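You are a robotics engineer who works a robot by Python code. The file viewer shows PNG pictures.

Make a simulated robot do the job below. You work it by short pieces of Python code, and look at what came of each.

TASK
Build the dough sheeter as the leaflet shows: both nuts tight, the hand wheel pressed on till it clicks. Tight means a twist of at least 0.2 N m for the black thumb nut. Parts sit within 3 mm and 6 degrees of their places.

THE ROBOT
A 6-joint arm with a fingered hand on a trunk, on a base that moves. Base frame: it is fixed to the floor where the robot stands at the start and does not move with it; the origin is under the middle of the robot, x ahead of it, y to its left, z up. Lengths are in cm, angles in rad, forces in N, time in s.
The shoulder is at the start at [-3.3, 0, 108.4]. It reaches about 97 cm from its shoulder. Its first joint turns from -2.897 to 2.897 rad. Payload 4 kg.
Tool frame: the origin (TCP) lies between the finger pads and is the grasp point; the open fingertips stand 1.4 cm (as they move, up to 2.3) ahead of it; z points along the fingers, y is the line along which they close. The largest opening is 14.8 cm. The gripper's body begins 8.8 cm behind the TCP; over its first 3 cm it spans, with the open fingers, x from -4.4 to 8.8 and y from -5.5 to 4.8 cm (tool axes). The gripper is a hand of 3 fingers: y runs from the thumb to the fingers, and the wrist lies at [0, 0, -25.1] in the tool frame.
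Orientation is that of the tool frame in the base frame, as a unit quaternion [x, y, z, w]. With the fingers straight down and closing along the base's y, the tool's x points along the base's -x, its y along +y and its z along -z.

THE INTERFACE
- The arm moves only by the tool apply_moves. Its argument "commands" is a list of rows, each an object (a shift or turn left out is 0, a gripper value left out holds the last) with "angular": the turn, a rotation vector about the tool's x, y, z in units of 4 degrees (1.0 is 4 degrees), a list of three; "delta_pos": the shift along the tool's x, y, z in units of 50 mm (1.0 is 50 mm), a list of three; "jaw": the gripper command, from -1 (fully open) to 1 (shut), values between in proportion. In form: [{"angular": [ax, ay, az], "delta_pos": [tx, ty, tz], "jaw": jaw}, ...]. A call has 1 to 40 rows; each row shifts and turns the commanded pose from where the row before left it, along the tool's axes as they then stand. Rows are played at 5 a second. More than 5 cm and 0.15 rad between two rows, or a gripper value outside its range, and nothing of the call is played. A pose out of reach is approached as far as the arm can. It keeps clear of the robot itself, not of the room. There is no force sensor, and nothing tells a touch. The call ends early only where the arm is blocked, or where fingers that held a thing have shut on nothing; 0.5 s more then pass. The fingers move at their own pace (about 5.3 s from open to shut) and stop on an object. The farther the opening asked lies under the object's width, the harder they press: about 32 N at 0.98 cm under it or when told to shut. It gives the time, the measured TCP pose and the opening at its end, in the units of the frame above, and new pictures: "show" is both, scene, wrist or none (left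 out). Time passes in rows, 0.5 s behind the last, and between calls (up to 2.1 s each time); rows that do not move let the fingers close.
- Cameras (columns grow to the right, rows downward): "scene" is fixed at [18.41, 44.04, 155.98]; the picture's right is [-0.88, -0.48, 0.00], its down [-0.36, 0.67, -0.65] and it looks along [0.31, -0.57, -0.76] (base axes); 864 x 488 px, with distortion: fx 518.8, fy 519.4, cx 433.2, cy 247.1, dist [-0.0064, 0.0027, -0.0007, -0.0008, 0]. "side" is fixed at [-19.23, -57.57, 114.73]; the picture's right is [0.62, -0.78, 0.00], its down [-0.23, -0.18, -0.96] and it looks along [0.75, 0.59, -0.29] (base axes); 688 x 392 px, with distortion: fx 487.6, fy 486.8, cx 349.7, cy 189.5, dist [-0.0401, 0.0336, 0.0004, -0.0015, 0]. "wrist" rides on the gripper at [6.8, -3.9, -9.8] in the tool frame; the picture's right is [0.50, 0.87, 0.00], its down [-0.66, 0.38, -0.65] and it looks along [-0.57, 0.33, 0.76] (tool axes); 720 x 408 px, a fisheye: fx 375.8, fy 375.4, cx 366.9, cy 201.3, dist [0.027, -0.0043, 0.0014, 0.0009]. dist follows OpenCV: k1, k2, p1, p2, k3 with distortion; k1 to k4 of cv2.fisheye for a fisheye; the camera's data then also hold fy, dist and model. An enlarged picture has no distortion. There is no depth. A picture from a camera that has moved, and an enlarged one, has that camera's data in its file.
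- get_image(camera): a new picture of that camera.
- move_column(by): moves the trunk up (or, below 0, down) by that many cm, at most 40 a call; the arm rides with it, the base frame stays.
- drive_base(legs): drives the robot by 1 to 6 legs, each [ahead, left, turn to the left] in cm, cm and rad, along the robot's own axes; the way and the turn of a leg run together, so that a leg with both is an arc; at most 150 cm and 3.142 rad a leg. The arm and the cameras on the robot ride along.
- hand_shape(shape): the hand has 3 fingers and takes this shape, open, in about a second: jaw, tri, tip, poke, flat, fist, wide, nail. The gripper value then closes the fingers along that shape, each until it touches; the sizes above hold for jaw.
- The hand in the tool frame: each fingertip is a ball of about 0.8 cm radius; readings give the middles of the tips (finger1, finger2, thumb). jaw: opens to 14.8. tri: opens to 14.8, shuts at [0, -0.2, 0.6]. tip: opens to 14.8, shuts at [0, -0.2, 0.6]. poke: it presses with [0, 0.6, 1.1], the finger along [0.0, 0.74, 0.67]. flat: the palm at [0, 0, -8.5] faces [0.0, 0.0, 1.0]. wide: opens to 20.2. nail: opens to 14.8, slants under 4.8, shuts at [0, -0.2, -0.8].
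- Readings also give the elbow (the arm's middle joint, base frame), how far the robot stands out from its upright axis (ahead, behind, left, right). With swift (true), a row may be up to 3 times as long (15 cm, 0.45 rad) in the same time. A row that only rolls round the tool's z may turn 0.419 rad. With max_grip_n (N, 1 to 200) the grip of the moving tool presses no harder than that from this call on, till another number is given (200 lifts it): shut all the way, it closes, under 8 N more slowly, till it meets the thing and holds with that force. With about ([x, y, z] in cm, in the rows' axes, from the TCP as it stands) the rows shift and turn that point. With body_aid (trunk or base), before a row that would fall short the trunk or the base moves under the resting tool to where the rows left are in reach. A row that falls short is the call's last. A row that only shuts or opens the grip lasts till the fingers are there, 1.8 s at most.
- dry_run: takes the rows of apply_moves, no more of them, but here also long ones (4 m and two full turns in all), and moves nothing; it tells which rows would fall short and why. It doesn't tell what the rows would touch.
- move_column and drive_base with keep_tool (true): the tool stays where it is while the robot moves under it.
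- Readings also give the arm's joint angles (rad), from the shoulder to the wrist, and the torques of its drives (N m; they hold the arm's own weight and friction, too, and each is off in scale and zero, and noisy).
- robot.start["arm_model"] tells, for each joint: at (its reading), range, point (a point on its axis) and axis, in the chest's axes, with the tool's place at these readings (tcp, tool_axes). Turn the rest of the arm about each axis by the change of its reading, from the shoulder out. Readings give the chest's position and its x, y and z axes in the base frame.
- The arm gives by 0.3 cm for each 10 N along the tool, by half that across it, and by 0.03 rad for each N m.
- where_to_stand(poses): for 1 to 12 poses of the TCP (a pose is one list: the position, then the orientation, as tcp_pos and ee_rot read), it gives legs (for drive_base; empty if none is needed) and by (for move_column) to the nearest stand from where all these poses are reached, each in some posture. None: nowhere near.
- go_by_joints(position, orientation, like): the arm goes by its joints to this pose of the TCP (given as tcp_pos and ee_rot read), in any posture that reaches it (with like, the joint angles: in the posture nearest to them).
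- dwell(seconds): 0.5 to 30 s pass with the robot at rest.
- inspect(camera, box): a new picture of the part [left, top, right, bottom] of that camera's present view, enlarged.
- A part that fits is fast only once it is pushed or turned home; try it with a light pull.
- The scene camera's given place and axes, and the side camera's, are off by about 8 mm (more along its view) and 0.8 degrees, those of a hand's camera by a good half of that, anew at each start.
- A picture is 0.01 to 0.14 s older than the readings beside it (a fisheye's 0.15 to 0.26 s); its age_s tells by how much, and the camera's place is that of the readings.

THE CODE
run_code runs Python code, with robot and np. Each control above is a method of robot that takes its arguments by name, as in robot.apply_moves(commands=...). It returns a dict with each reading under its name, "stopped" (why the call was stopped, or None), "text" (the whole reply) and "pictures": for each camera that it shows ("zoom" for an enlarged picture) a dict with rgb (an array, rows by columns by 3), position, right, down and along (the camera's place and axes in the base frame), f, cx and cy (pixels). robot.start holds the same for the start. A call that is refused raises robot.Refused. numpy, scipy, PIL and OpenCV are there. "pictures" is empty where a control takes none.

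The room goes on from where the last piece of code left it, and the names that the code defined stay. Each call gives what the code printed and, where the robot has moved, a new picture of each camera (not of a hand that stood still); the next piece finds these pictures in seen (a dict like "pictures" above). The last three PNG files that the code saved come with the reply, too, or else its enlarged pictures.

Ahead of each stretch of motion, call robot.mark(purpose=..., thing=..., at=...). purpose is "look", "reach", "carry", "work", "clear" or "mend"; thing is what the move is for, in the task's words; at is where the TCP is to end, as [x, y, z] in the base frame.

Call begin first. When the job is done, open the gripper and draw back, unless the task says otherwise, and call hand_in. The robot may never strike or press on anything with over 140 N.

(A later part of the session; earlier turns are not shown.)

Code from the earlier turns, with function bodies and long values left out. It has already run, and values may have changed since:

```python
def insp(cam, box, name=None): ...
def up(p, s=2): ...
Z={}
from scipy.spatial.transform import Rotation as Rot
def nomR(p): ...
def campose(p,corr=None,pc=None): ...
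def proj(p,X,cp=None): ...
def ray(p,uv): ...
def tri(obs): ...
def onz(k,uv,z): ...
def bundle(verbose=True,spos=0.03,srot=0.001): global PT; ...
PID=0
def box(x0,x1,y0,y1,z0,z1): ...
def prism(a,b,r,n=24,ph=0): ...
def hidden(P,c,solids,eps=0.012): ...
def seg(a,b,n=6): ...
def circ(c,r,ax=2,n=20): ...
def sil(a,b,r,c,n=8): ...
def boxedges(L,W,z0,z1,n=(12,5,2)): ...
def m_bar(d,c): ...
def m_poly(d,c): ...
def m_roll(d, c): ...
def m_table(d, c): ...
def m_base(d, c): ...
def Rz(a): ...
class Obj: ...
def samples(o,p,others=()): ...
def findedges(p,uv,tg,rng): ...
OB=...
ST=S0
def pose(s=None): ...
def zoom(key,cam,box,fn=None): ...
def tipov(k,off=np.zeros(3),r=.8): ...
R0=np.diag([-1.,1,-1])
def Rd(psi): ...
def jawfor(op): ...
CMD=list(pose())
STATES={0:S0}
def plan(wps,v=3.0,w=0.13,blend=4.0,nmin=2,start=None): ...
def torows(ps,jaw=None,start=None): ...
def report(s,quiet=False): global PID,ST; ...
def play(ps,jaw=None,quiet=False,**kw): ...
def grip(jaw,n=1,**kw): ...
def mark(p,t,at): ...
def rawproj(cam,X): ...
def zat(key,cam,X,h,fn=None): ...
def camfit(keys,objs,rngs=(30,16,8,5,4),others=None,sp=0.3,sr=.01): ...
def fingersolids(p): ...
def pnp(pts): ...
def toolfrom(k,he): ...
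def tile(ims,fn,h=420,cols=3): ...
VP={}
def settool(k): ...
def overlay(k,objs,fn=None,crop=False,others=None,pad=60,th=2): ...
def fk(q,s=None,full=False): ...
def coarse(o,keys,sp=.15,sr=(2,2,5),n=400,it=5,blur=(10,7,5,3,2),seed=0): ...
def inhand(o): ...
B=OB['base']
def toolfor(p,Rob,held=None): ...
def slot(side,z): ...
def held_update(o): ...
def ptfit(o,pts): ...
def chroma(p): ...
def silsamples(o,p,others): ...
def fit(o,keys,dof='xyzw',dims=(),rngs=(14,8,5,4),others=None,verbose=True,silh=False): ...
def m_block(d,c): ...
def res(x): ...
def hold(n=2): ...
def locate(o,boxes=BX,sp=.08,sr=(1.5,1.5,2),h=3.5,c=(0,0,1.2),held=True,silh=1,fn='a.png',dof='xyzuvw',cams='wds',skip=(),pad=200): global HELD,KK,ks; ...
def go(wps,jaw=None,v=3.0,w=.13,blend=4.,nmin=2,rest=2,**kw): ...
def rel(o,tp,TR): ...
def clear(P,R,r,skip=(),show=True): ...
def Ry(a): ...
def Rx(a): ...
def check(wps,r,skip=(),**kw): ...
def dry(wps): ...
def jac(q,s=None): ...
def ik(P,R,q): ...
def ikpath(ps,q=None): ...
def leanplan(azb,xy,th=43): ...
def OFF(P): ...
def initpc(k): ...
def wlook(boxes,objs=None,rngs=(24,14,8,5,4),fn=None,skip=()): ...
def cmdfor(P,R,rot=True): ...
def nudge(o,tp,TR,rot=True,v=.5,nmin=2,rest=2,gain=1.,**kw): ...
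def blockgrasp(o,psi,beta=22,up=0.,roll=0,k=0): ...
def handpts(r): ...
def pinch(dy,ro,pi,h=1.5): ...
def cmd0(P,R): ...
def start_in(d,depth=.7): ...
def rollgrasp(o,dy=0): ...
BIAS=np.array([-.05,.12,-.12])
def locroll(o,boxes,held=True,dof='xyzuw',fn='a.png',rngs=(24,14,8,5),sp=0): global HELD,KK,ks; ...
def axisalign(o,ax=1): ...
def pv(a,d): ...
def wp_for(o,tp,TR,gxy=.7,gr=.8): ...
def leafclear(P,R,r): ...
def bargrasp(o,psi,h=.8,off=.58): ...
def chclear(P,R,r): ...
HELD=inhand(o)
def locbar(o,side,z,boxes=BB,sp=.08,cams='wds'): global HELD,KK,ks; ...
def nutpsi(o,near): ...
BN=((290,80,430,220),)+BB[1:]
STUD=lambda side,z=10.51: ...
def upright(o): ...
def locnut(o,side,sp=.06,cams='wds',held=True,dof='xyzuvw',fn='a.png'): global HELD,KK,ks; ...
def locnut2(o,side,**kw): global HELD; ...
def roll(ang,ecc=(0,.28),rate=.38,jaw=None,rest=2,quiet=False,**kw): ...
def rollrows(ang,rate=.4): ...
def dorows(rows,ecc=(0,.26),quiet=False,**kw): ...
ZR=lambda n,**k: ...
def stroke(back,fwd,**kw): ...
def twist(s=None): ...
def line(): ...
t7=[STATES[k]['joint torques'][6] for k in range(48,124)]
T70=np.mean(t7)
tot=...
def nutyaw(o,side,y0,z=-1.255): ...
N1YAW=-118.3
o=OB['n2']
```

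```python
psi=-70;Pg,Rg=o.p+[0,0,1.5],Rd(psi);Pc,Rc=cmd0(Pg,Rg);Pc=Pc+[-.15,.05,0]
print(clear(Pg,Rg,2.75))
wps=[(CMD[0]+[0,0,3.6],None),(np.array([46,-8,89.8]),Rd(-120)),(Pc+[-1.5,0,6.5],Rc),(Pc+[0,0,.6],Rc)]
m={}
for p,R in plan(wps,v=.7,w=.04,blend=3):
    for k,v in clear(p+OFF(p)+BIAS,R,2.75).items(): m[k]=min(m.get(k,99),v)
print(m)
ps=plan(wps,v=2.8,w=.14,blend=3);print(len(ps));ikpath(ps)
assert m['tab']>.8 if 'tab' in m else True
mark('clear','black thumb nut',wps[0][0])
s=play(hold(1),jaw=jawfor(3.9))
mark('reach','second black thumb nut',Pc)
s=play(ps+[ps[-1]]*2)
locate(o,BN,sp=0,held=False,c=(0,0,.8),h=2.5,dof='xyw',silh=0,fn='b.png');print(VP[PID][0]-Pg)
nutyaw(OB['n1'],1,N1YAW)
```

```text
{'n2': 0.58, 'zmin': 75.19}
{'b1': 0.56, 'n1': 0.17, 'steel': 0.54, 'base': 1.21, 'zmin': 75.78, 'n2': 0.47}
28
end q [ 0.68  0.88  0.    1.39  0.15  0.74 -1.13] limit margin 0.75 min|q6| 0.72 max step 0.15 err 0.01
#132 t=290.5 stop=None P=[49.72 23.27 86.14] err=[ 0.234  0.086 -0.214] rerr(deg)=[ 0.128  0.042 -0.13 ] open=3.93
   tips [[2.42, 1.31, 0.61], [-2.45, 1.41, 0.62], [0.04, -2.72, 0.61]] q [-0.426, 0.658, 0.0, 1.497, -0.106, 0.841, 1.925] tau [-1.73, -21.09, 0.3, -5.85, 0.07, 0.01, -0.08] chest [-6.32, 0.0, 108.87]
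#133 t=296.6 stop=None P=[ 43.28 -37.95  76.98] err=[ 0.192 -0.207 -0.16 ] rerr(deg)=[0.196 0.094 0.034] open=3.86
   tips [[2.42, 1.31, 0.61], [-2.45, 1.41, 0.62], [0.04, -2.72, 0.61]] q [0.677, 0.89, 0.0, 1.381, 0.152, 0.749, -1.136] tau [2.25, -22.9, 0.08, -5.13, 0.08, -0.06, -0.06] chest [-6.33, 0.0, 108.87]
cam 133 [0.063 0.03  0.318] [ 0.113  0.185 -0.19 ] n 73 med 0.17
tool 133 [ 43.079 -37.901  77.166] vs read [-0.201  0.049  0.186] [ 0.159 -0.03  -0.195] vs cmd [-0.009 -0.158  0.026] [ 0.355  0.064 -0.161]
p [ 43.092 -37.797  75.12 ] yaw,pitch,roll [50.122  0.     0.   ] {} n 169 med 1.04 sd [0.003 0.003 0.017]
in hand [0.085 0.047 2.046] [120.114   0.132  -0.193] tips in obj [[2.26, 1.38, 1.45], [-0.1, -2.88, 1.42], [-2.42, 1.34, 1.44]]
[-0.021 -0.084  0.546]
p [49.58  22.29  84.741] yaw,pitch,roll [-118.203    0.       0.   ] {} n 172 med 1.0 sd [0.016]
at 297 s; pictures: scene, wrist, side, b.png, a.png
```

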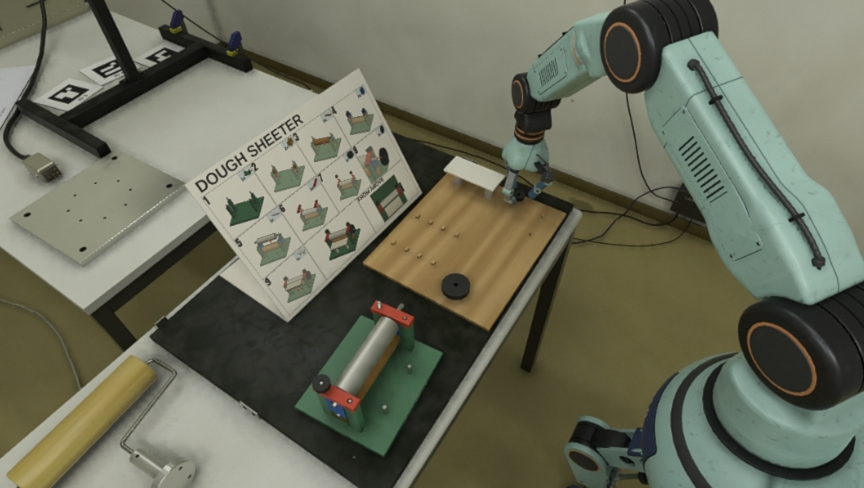

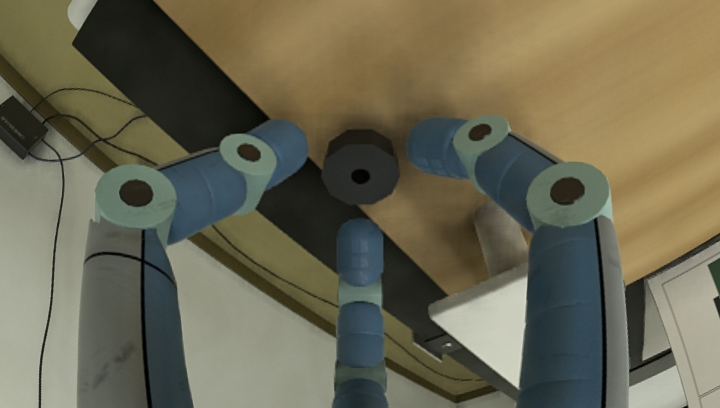

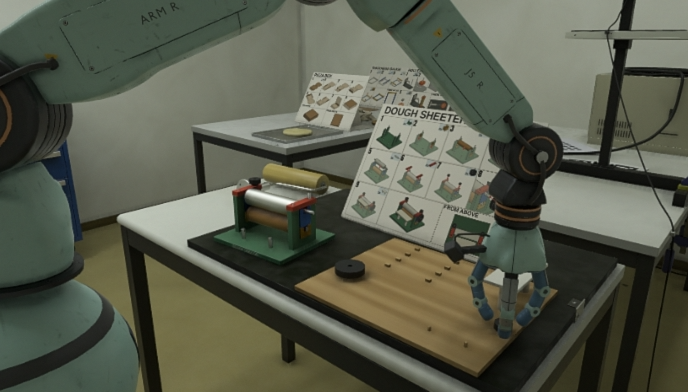

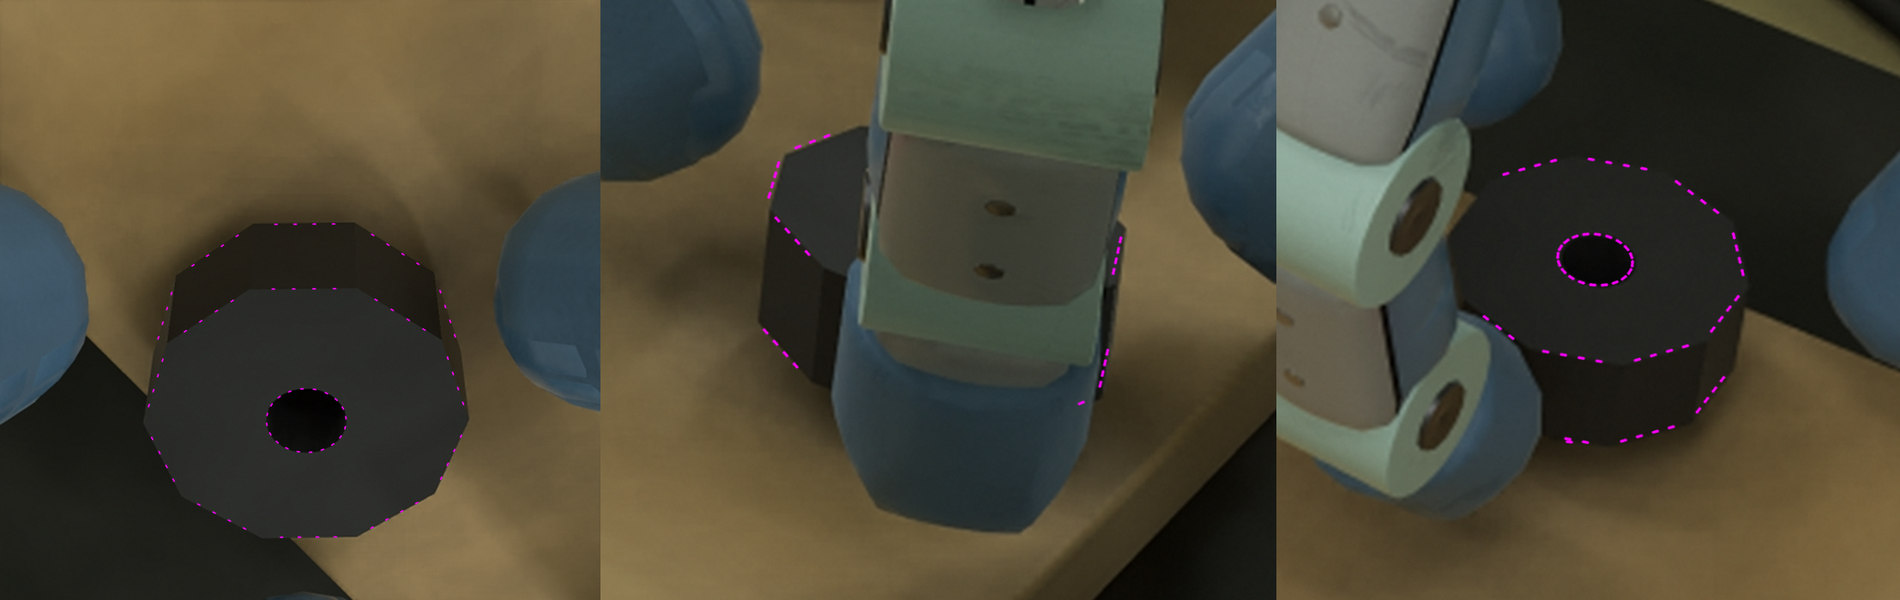

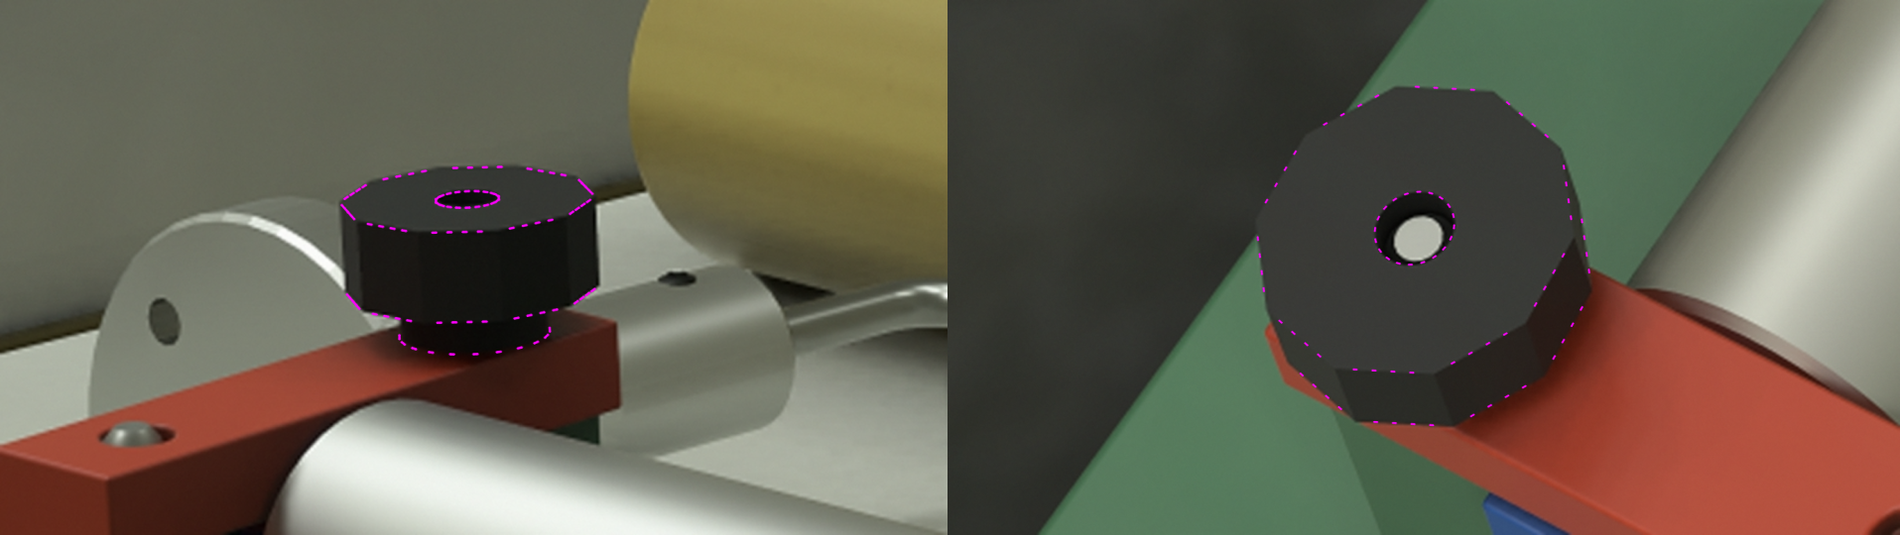

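```python
o=OB['n2']
P=CMD[0]+[-.08,.04,-.56]
ps=plan([(P,None)],v=.6)
s=play(ps+[ps[-1]]*4,jaw=lambda i,n: jawfor(3.9) if i<2 else 1,max_grip_n=8)
assert 1.9<ST['opening']<2.45
HELD=(np.array([-.03,.28,1.48]),HELD[1])
Rt=Rd(15);Pt=STUD(-1,10.51+.4)-Rt@HELD[0];Pc,Rc=cmd0(Pt,Rt);Pc=Pc+[-.08,.12,.05]
wps=[(P+[-.6,0,3],None),(P+[-1.2,2,7],None),(np.array([Pc[0]-2,-4,Pc[2]+1.8]),Rd(5)),(Pc+[0,0,1.6],Rc),(Pc,Rc)]
m={}
for p,R in plan(wps,v=.7,w=.04,blend=3):
    for k,v in clear(p+OFF(p)+BIAS,R,1.9,skip=['n2']).items(): m[k]=min(m.get(k,99),v)
print(m)
ps=plan(wps,v=2.4,w=.14,blend=3);print(len(ps));ikpath(ps)
mark('carry','second black thumb nut',Pc)
s=play(ps+[ps[-1]]*2)
locnut2(o,-1,sp=.1)
```

```text
#134 t=298.3 stop=None P=[ 43.24 -37.81  76.2 ] err=[ 0.232 -0.107 -0.38 ] rerr(deg)=[0.196 0.094 0.034] open=2.26
   tips [[1.58, 0.88, 0.52], [-1.62, 0.89, 0.54], [0.05, -1.76, 0.63]] q [0.675, 0.899, 0.0, 1.384, 0.154, 0.738, -1.138] tau [2.2, -22.74, 0.1, -5.4, 0.04, 0.04, 0.01] chest [-6.33, 0.0, 108.87]
{'zmin': 75.45, 'base': 1.25}
25
end q [-0.13  0.53  0.    1.66 -0.03  0.78 -1.69] limit margin 0.80 min|q6| 0.73 max step 0.05 err 0.01
#135 t=304.0 stop=None P=[50.1   6.42 87.67] err=[-0.086 -0.124 -0.176] rerr(deg)=[-0.082 -0.144  0.118] open=2.25
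   tips [[1.58, 0.88, 0.52], [-1.62, 0.89, 0.54], [0.05, -1.76, 0.63]] q [-0.124, 0.532, 0.0, 1.67, -0.031, 0.777, -1.693] tau [-0.74, -20.08, 0.35, -5.63, 0.06, 0.01, -0.03] chest [-6.32, 0.0, 108.87]
cam 135 [-0.12  -0.299 -0.044] [-0.024  0.021  0.035] n 387 med 0.49
tool 135 [50.005  5.988 87.847] vs read [-0.095 -0.432  0.177] [ 0.247  0.21  -0.151] vs cmd [-0.181 -0.556  0.001] [ 0.164  0.067 -0.034]
p [49.979  5.981 86.524] yaw,pitch,roll [135.948  -1.129  -0.239] {} n 187 med 0.79 sd [0.009 0.008 0.005 0.005 0.005 0.016]
in hand [ 0.026 -0.001  1.323] [120.812  -1.057  -0.26 ] tips in obj [[1.57, 0.88, 0.78], [-0.06, -1.87, 0.78], [-1.49, 0.92, 0.72]]
nut vs stud top [-0.072 -0.41   0.528] tilt [ 0.65 -0.96]
fixed cams: [-0.096 -0.395  0.533]
at 304 s; pictures: scene, wrist, side, a.png
```

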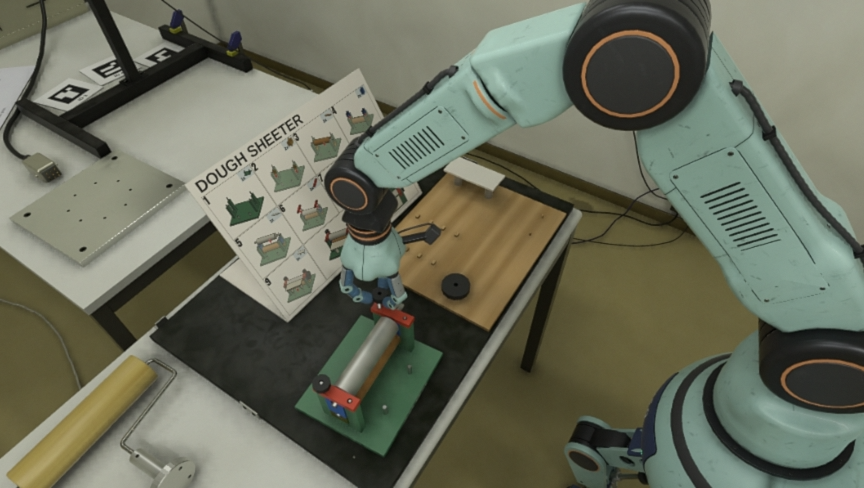

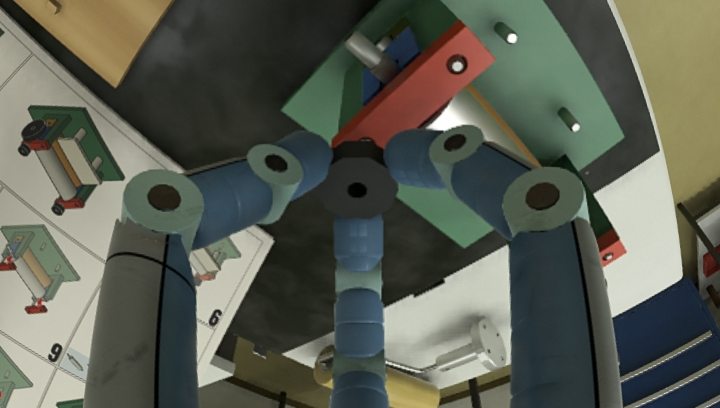

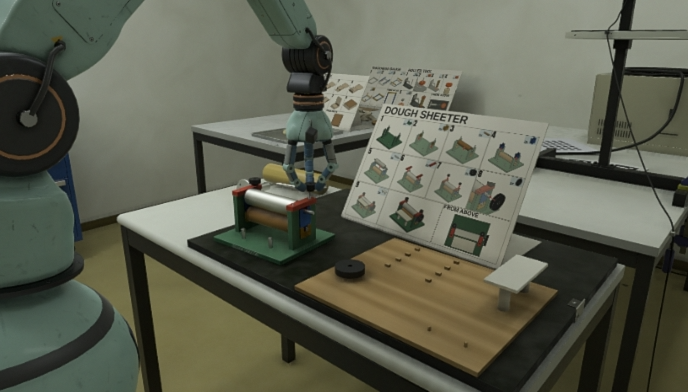

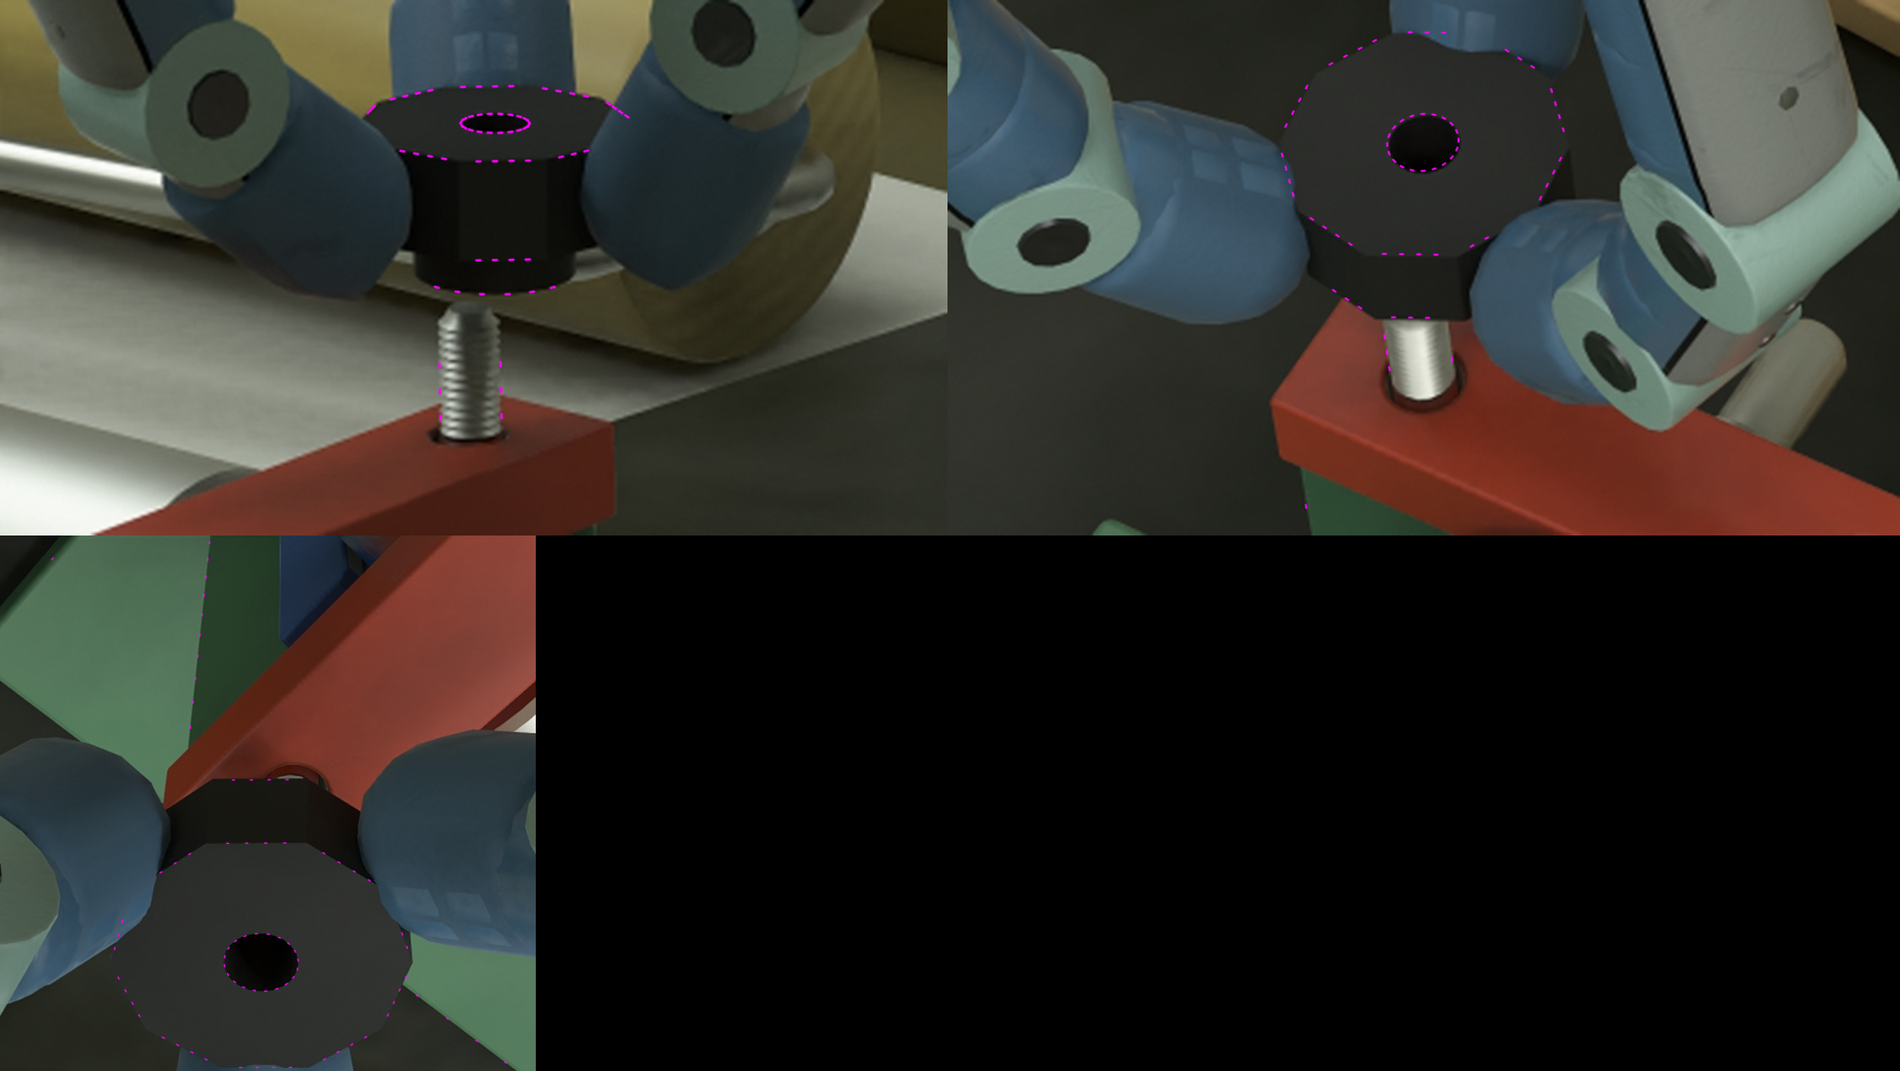

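```python
d=STUD(-1,10.51+.08)-o.p
s=go([(CMD[0]+d*[.85,.85,1],None)],v=.3)
locnut2(o,-1)
```

```text
#136 t=305.3 stop=None P=[50.34  6.72 87.15] err=[ 0.082 -0.162 -0.243] rerr(deg)=[-0.082 -0.144  0.118] open=2.25
   tips [[1.58, 0.88, 0.52], [-1.65, 0.79, 0.61], [0.01, -1.94, 0.55]] q [-0.129, 0.545, 0.0, 1.663, -0.033, 0.771, -1.686] tau [-1.13, -19.63, -0.16, -5.57, 0.07, -0.08, -0.02] chest [-6.33, 0.0, 108.87]
cam 136 [-0.095 -0.257  0.072] [ 0.031  0.029 -0.042] n 325 med 0.5
tool 136 [50.19   6.323 87.346] vs read [-0.15  -0.397  0.196] [ 0.262  0.201 -0.137] vs cmd [-0.068 -0.559 -0.048] [ 0.18   0.057 -0.019]
p [50.162  6.298 86.041] yaw,pitch,roll [135.296  -1.199  -0.086] {} n 202 med 0.56 sd [0.009 0.008 0.005 0.005 0.005 0.014]
in hand [ 0.033 -0.019  1.305] [120.145  -1.123  -0.09 ] tips in obj [[1.57, 0.89, 0.76], [-0.13, -1.86, 0.7], [-1.66, 0.94, 0.79]]
nut vs stud top [ 0.12  -0.098  0.044] tilt [ 0.79 -0.9 ]
fixed cams: [ 0.097 -0.076  0.044]
at 305 s; pictures: scene, wrist, side, a.png
```

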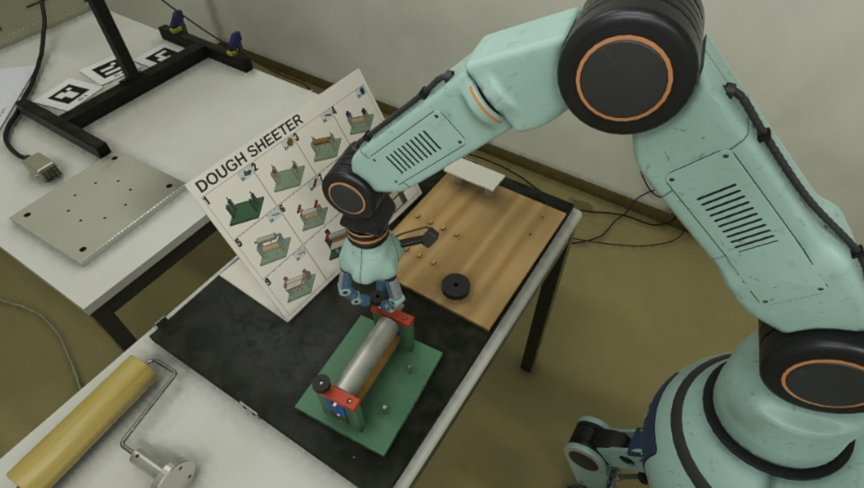

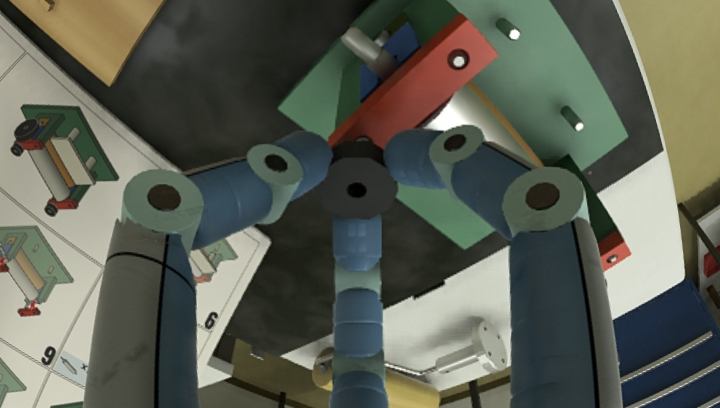

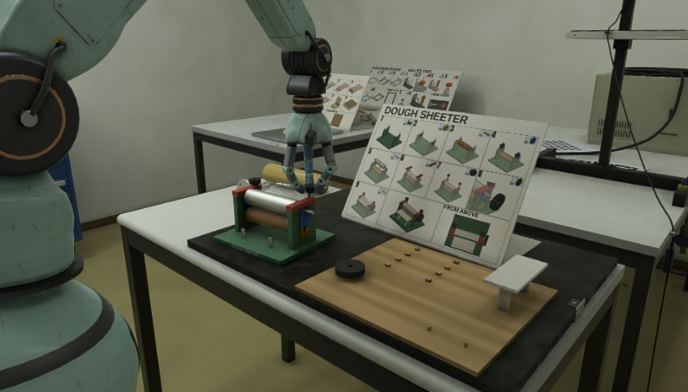

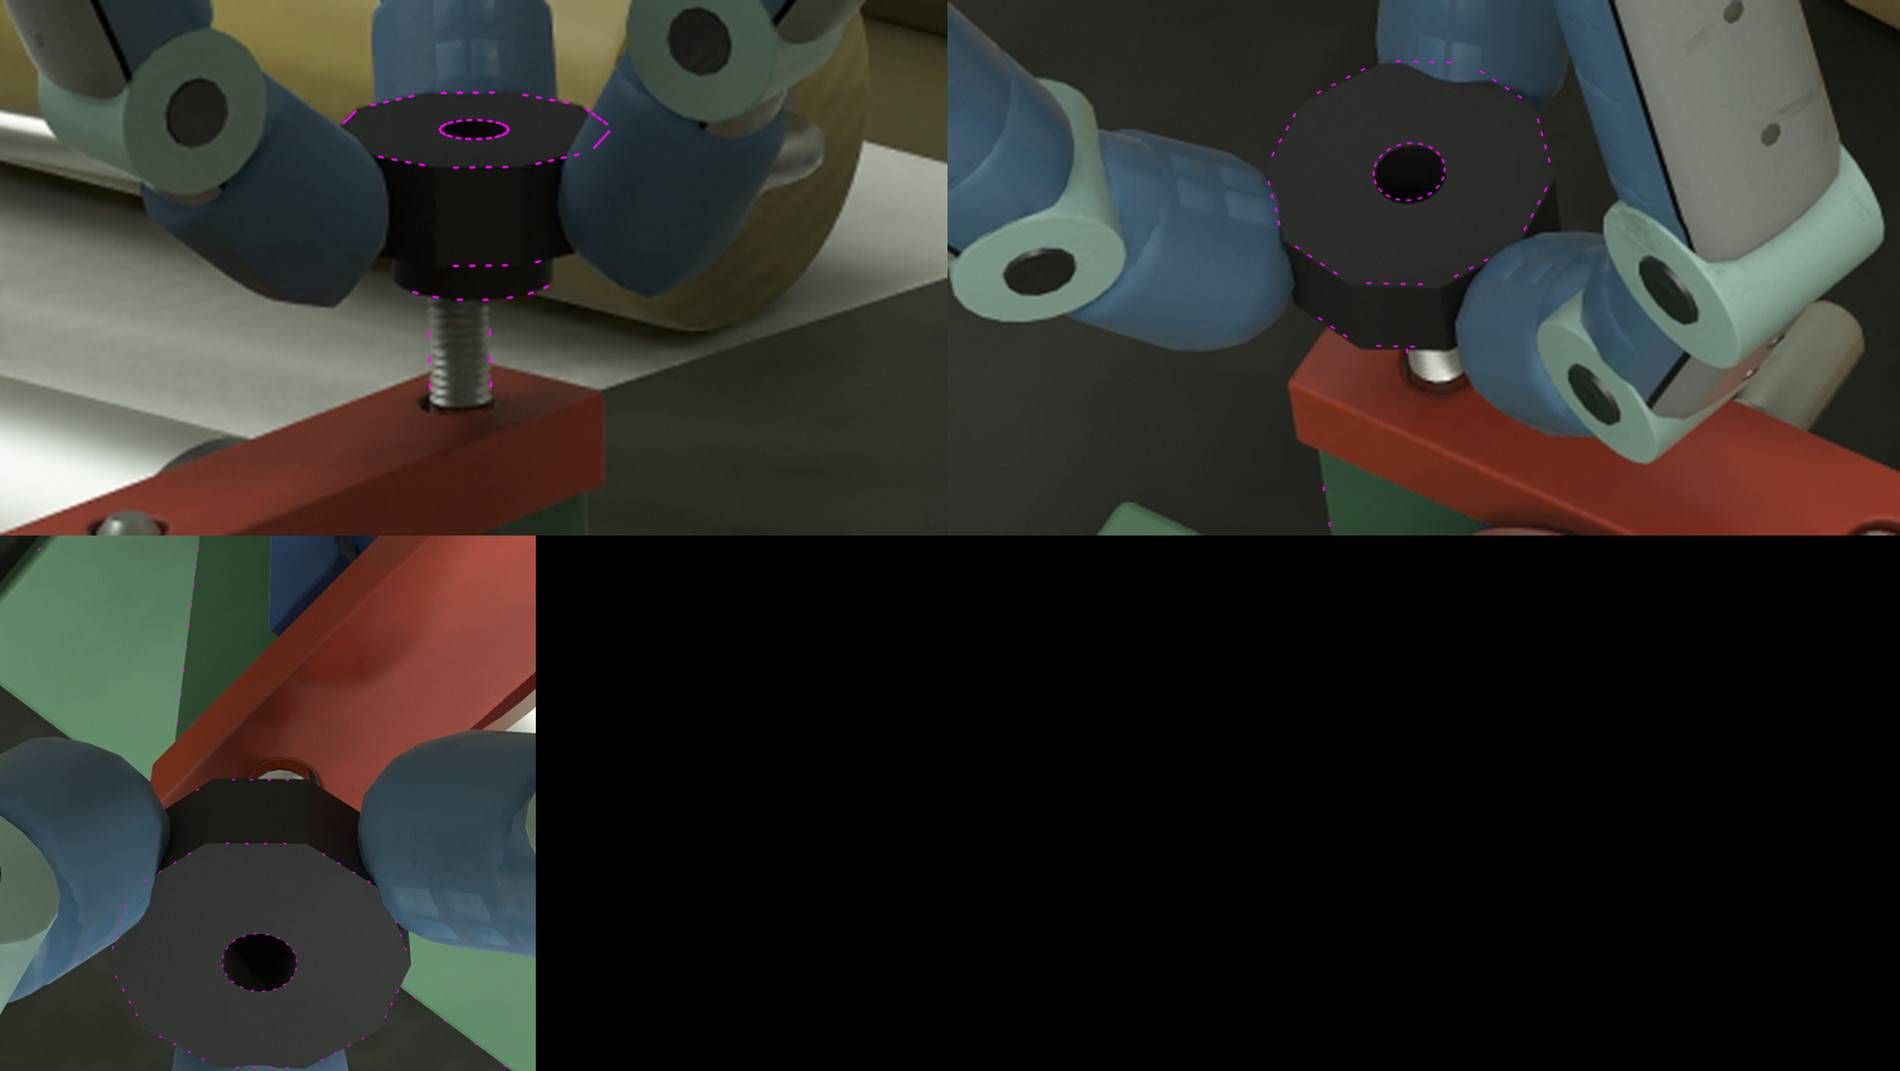

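```python
d=STUD(-1,10.51-.17)-o.p
s=go([(CMD[0]+d*[.8,.8,.15],None),(CMD[0]+d*[.8,.8,1],None)],v=.15,blend=.02)
locnut2(o,-1)
```

```text
#137 t=306.6 stop=None P=[50.21  6.93 86.96] err=[ 0.031 -0.011 -0.22 ] rerr(deg)=[-0.082 -0.144  0.118] open=2.25
   tips [[1.58, 0.88, 0.52], [-1.65, 0.79, 0.61], [0.01, -1.94, 0.55]] q [-0.133, 0.548, 0.0, 1.665, -0.033, 0.766, -1.682] tau [-0.89, -19.44, -0.08, -5.92, 0.02, 0.03, -0.04] chest [-6.32, 0.0, 108.87]
cam 137 [-0.117 -0.249  0.15 ] [-0.048  0.001 -0.02 ] n 347 med 0.46
tool 137 [50.11   6.46  87.153] vs read [-0.1   -0.47   0.193] [ 0.255  0.199 -0.147] vs cmd [-0.069 -0.481 -0.026] [ 0.173  0.055 -0.029]
p [50.105  6.449 85.796] yaw,pitch,roll [135.694  -0.951  -0.103] {} n 197 med 0.9 sd [0.012 0.01  0.005 0.005 0.005 0.02 ]
in hand [ 0.006 -0.011  1.358] [120.553  -0.882  -0.111] tips in obj [[1.58, 0.9, 0.82], [-0.14, -1.83, 0.75], [-1.65, 0.98, 0.84]]
nut vs stud top [ 0.067  0.054 -0.201] tilt [ 0.61 -0.74]
fixed cams: [ 0.031  0.048 -0.196]
at 307 s; pictures: scene, wrist, side, a.png
```

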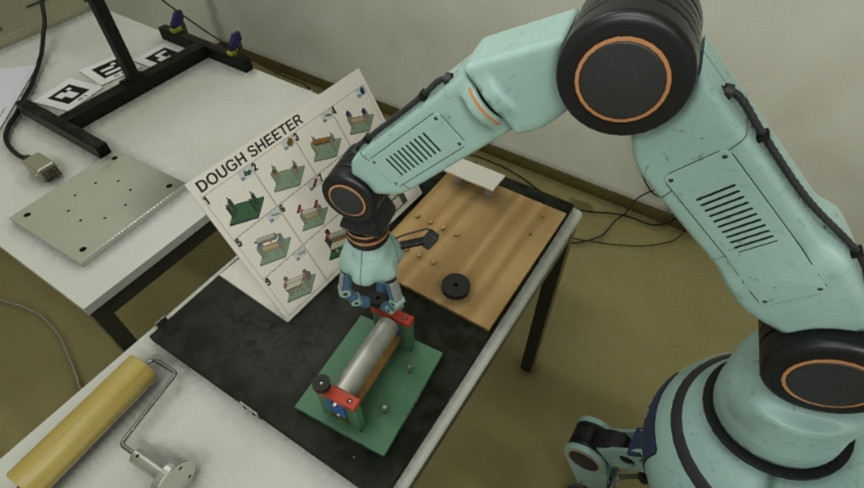

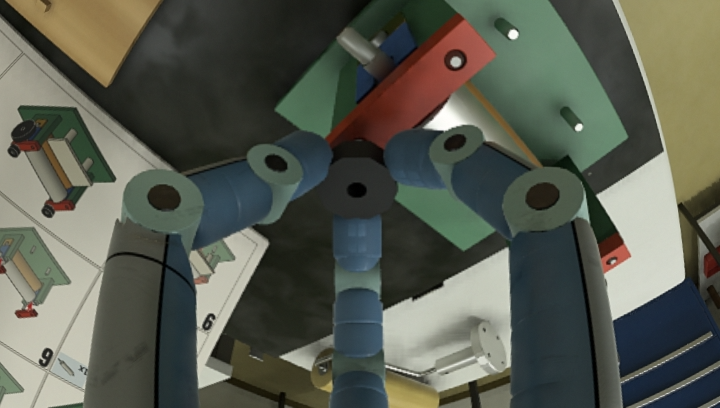

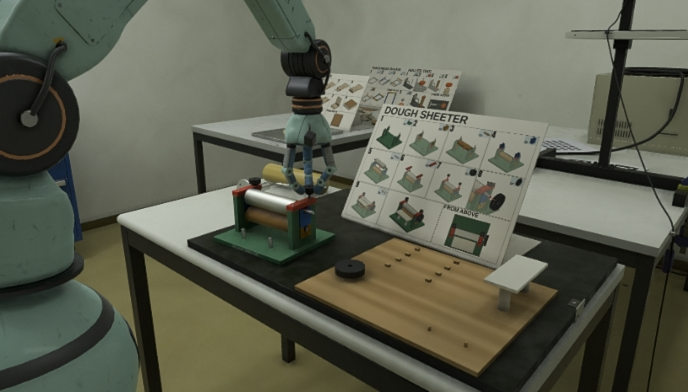

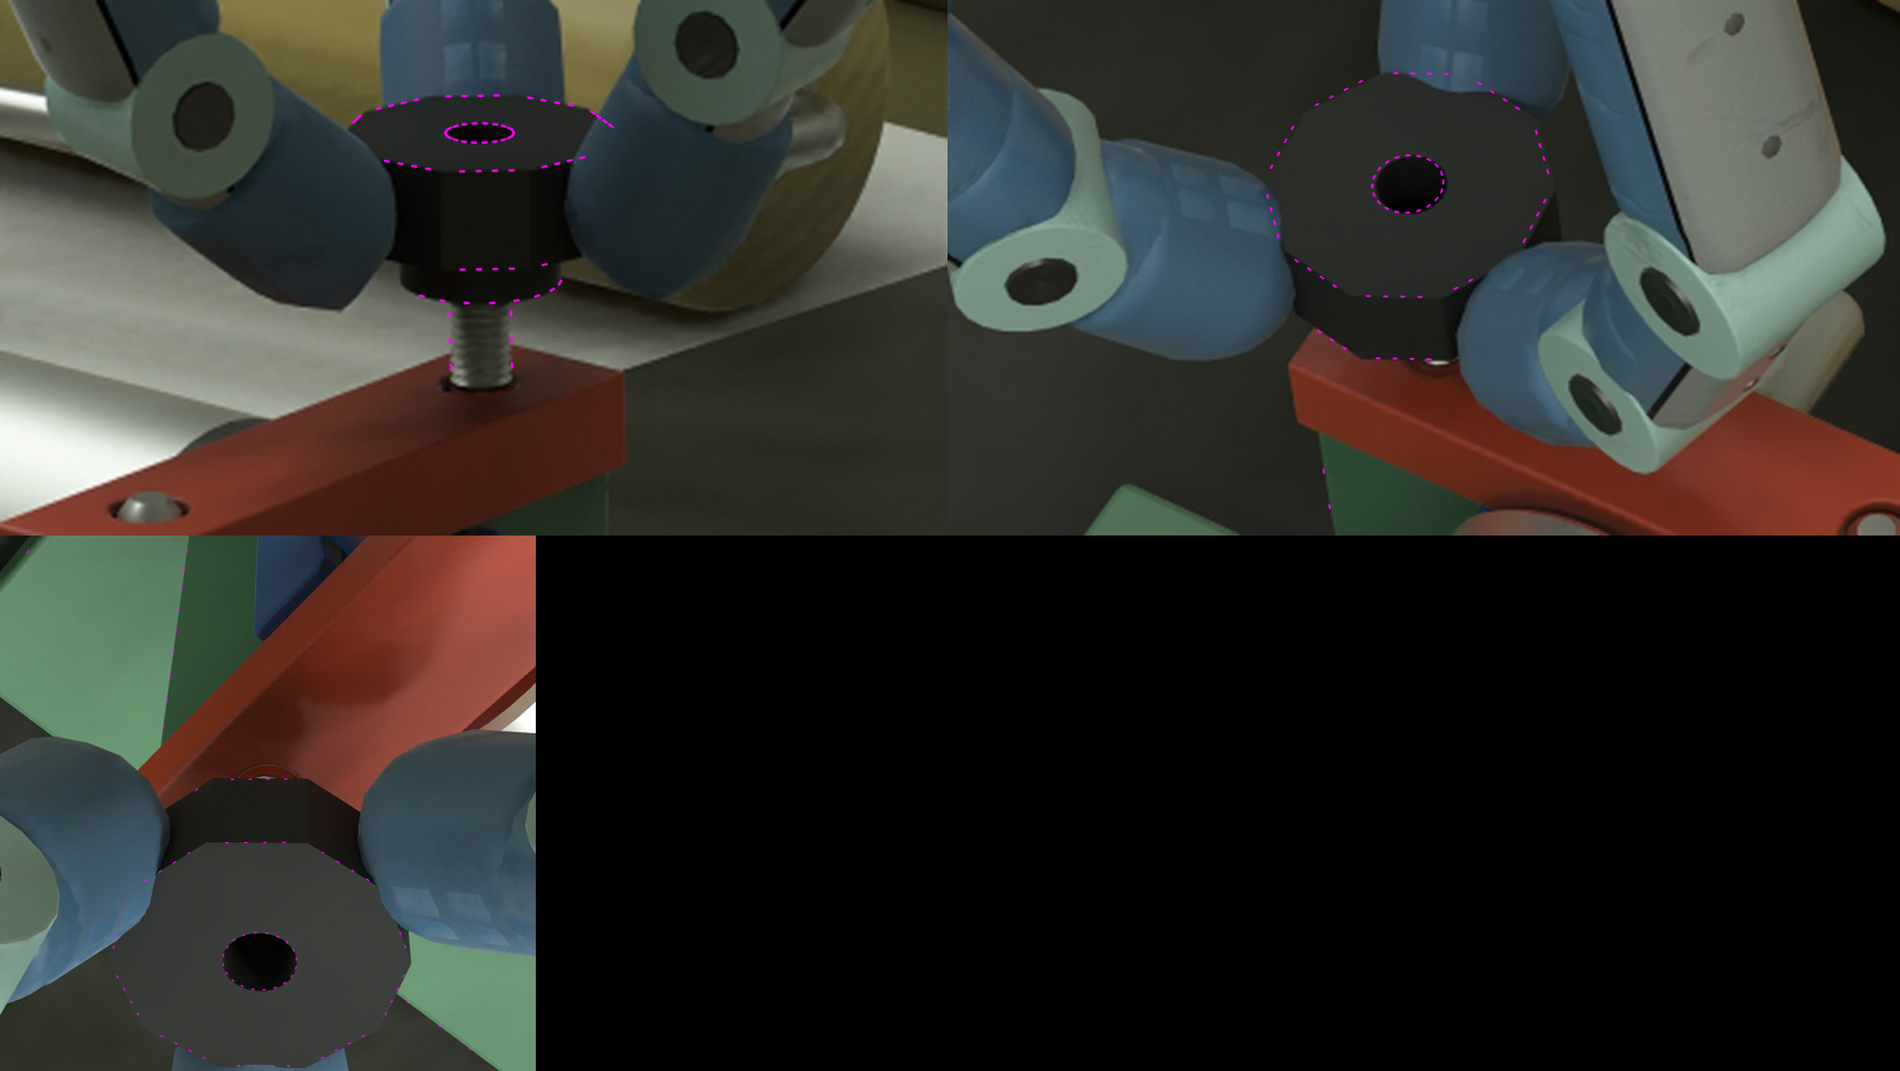

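```python
s=go([(CMD[0]+[-.04,-.04,-.2],None),(CMD[0]+[-.05,-.05,-.82],None)],v=.25,blend=.05)
locnut2(o,-1,fn='b.png')
dz=((o.p-STUD(-1))@B.R)[2]
assert dz<-.88
mark('work','second black thumb nut',CMD[0]+[0,0,-.1])
E0=(0,0)
A1=2.85-ST['joint angles'][6]
s=dorows(rollrows(A1,.38)+ZR(2),ecc=E0)
locnut2(o,-1);print(A1)
```

```text
#138 t=308.3 stop=None P=[50.19  6.95 86.21] err=[ 0.061  0.059 -0.15 ] rerr(deg)=[-0.082 -0.144  0.118] open=2.18
   tips [[1.71, 0.89, 0.56], [-1.64, 1.02, 0.6], [0.01, -1.94, 0.55]] q [-0.133, 0.56, 0.0, 1.67, -0.035, 0.749, -1.681] tau [-0.42, -18.99, 0.12, -4.6, -0.01, 0.19, -0.06] chest [-6.33, 0.0, 108.88]
cam 138 [-0.063 -0.026  0.123] [ 0.045 -0.031  0.039] n 327 med 0.51
tool 138 [50.069  6.446 86.366] vs read [-0.121 -0.504  0.156] [ 0.217  0.167 -0.148] vs cmd [-0.059 -0.445  0.006] [ 0.135  0.023 -0.03 ]
p [50.044  6.402 85.043] yaw,pitch,roll [136.918  -0.191  -0.138] {} n 209 med 0.59 sd [0.008 0.007 0.004 0.004 0.005 0.015]
in hand [ 0.035 -0.036  1.323] [121.778  -0.171  -0.15 ] tips in obj [[1.67, 0.93, 0.76], [0.02, -1.98, 0.72], [-1.63, 0.98, 0.78]]
nut vs stud top [ 0.005  0.009 -0.954] tilt [ 0.05 -0.23]
fixed cams: [-0.022  0.017 -0.95 ]
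#139 t=311.5 stop=None P=[50.03  6.82 86.11] err=[-0.099 -0.071 -0.25 ] rerr(deg)=[ 0.069 -0.097  0.171] open=2.35
   tips [[1.57, 0.84, 0.51], [-1.64, 1.02, 0.6], [0.02, -1.84, 0.47]] q [-0.129, 0.56, 0.0, 1.672, -0.031, 0.747, 2.843] tau [-0.68, -19.99, 0.3, -6.15, 0.05, -0.33, -0.08] chest [-6.33, 0.0, 108.87]
cam 139 [-0.199 -0.514  0.157] [0.061 0.232 0.111] n 397 med 0.69
tool 139 [50.078  6.4   86.304] vs read [ 0.048 -0.42   0.194] [ 0.007  0.431 -0.015] vs cmd [-0.051 -0.491 -0.055] [0.077 0.334 0.157]
p [50.039  6.405 84.968] yaw,pitch,roll [-124.208   -0.037   -0.415] {} n 163 med 0.56 sd [0.008 0.007 0.004 0.004 0.004 0.015]
in hand [-0.02   0.025  1.336] [120.072   0.195  -0.169] tips in obj [[1.5, 0.97, 0.83], [0.05, -1.9, 0.73], [-1.6, 0.97, 0.86]]
nut vs stud top [-0.001  0.013 -1.028] tilt [ 0.36 -0.2 ]
fixed cams: [-0.03   0.018 -1.023]
4.531000000000001
at 312 s; pictures: scene, wrist, side, b.png, a.png
```

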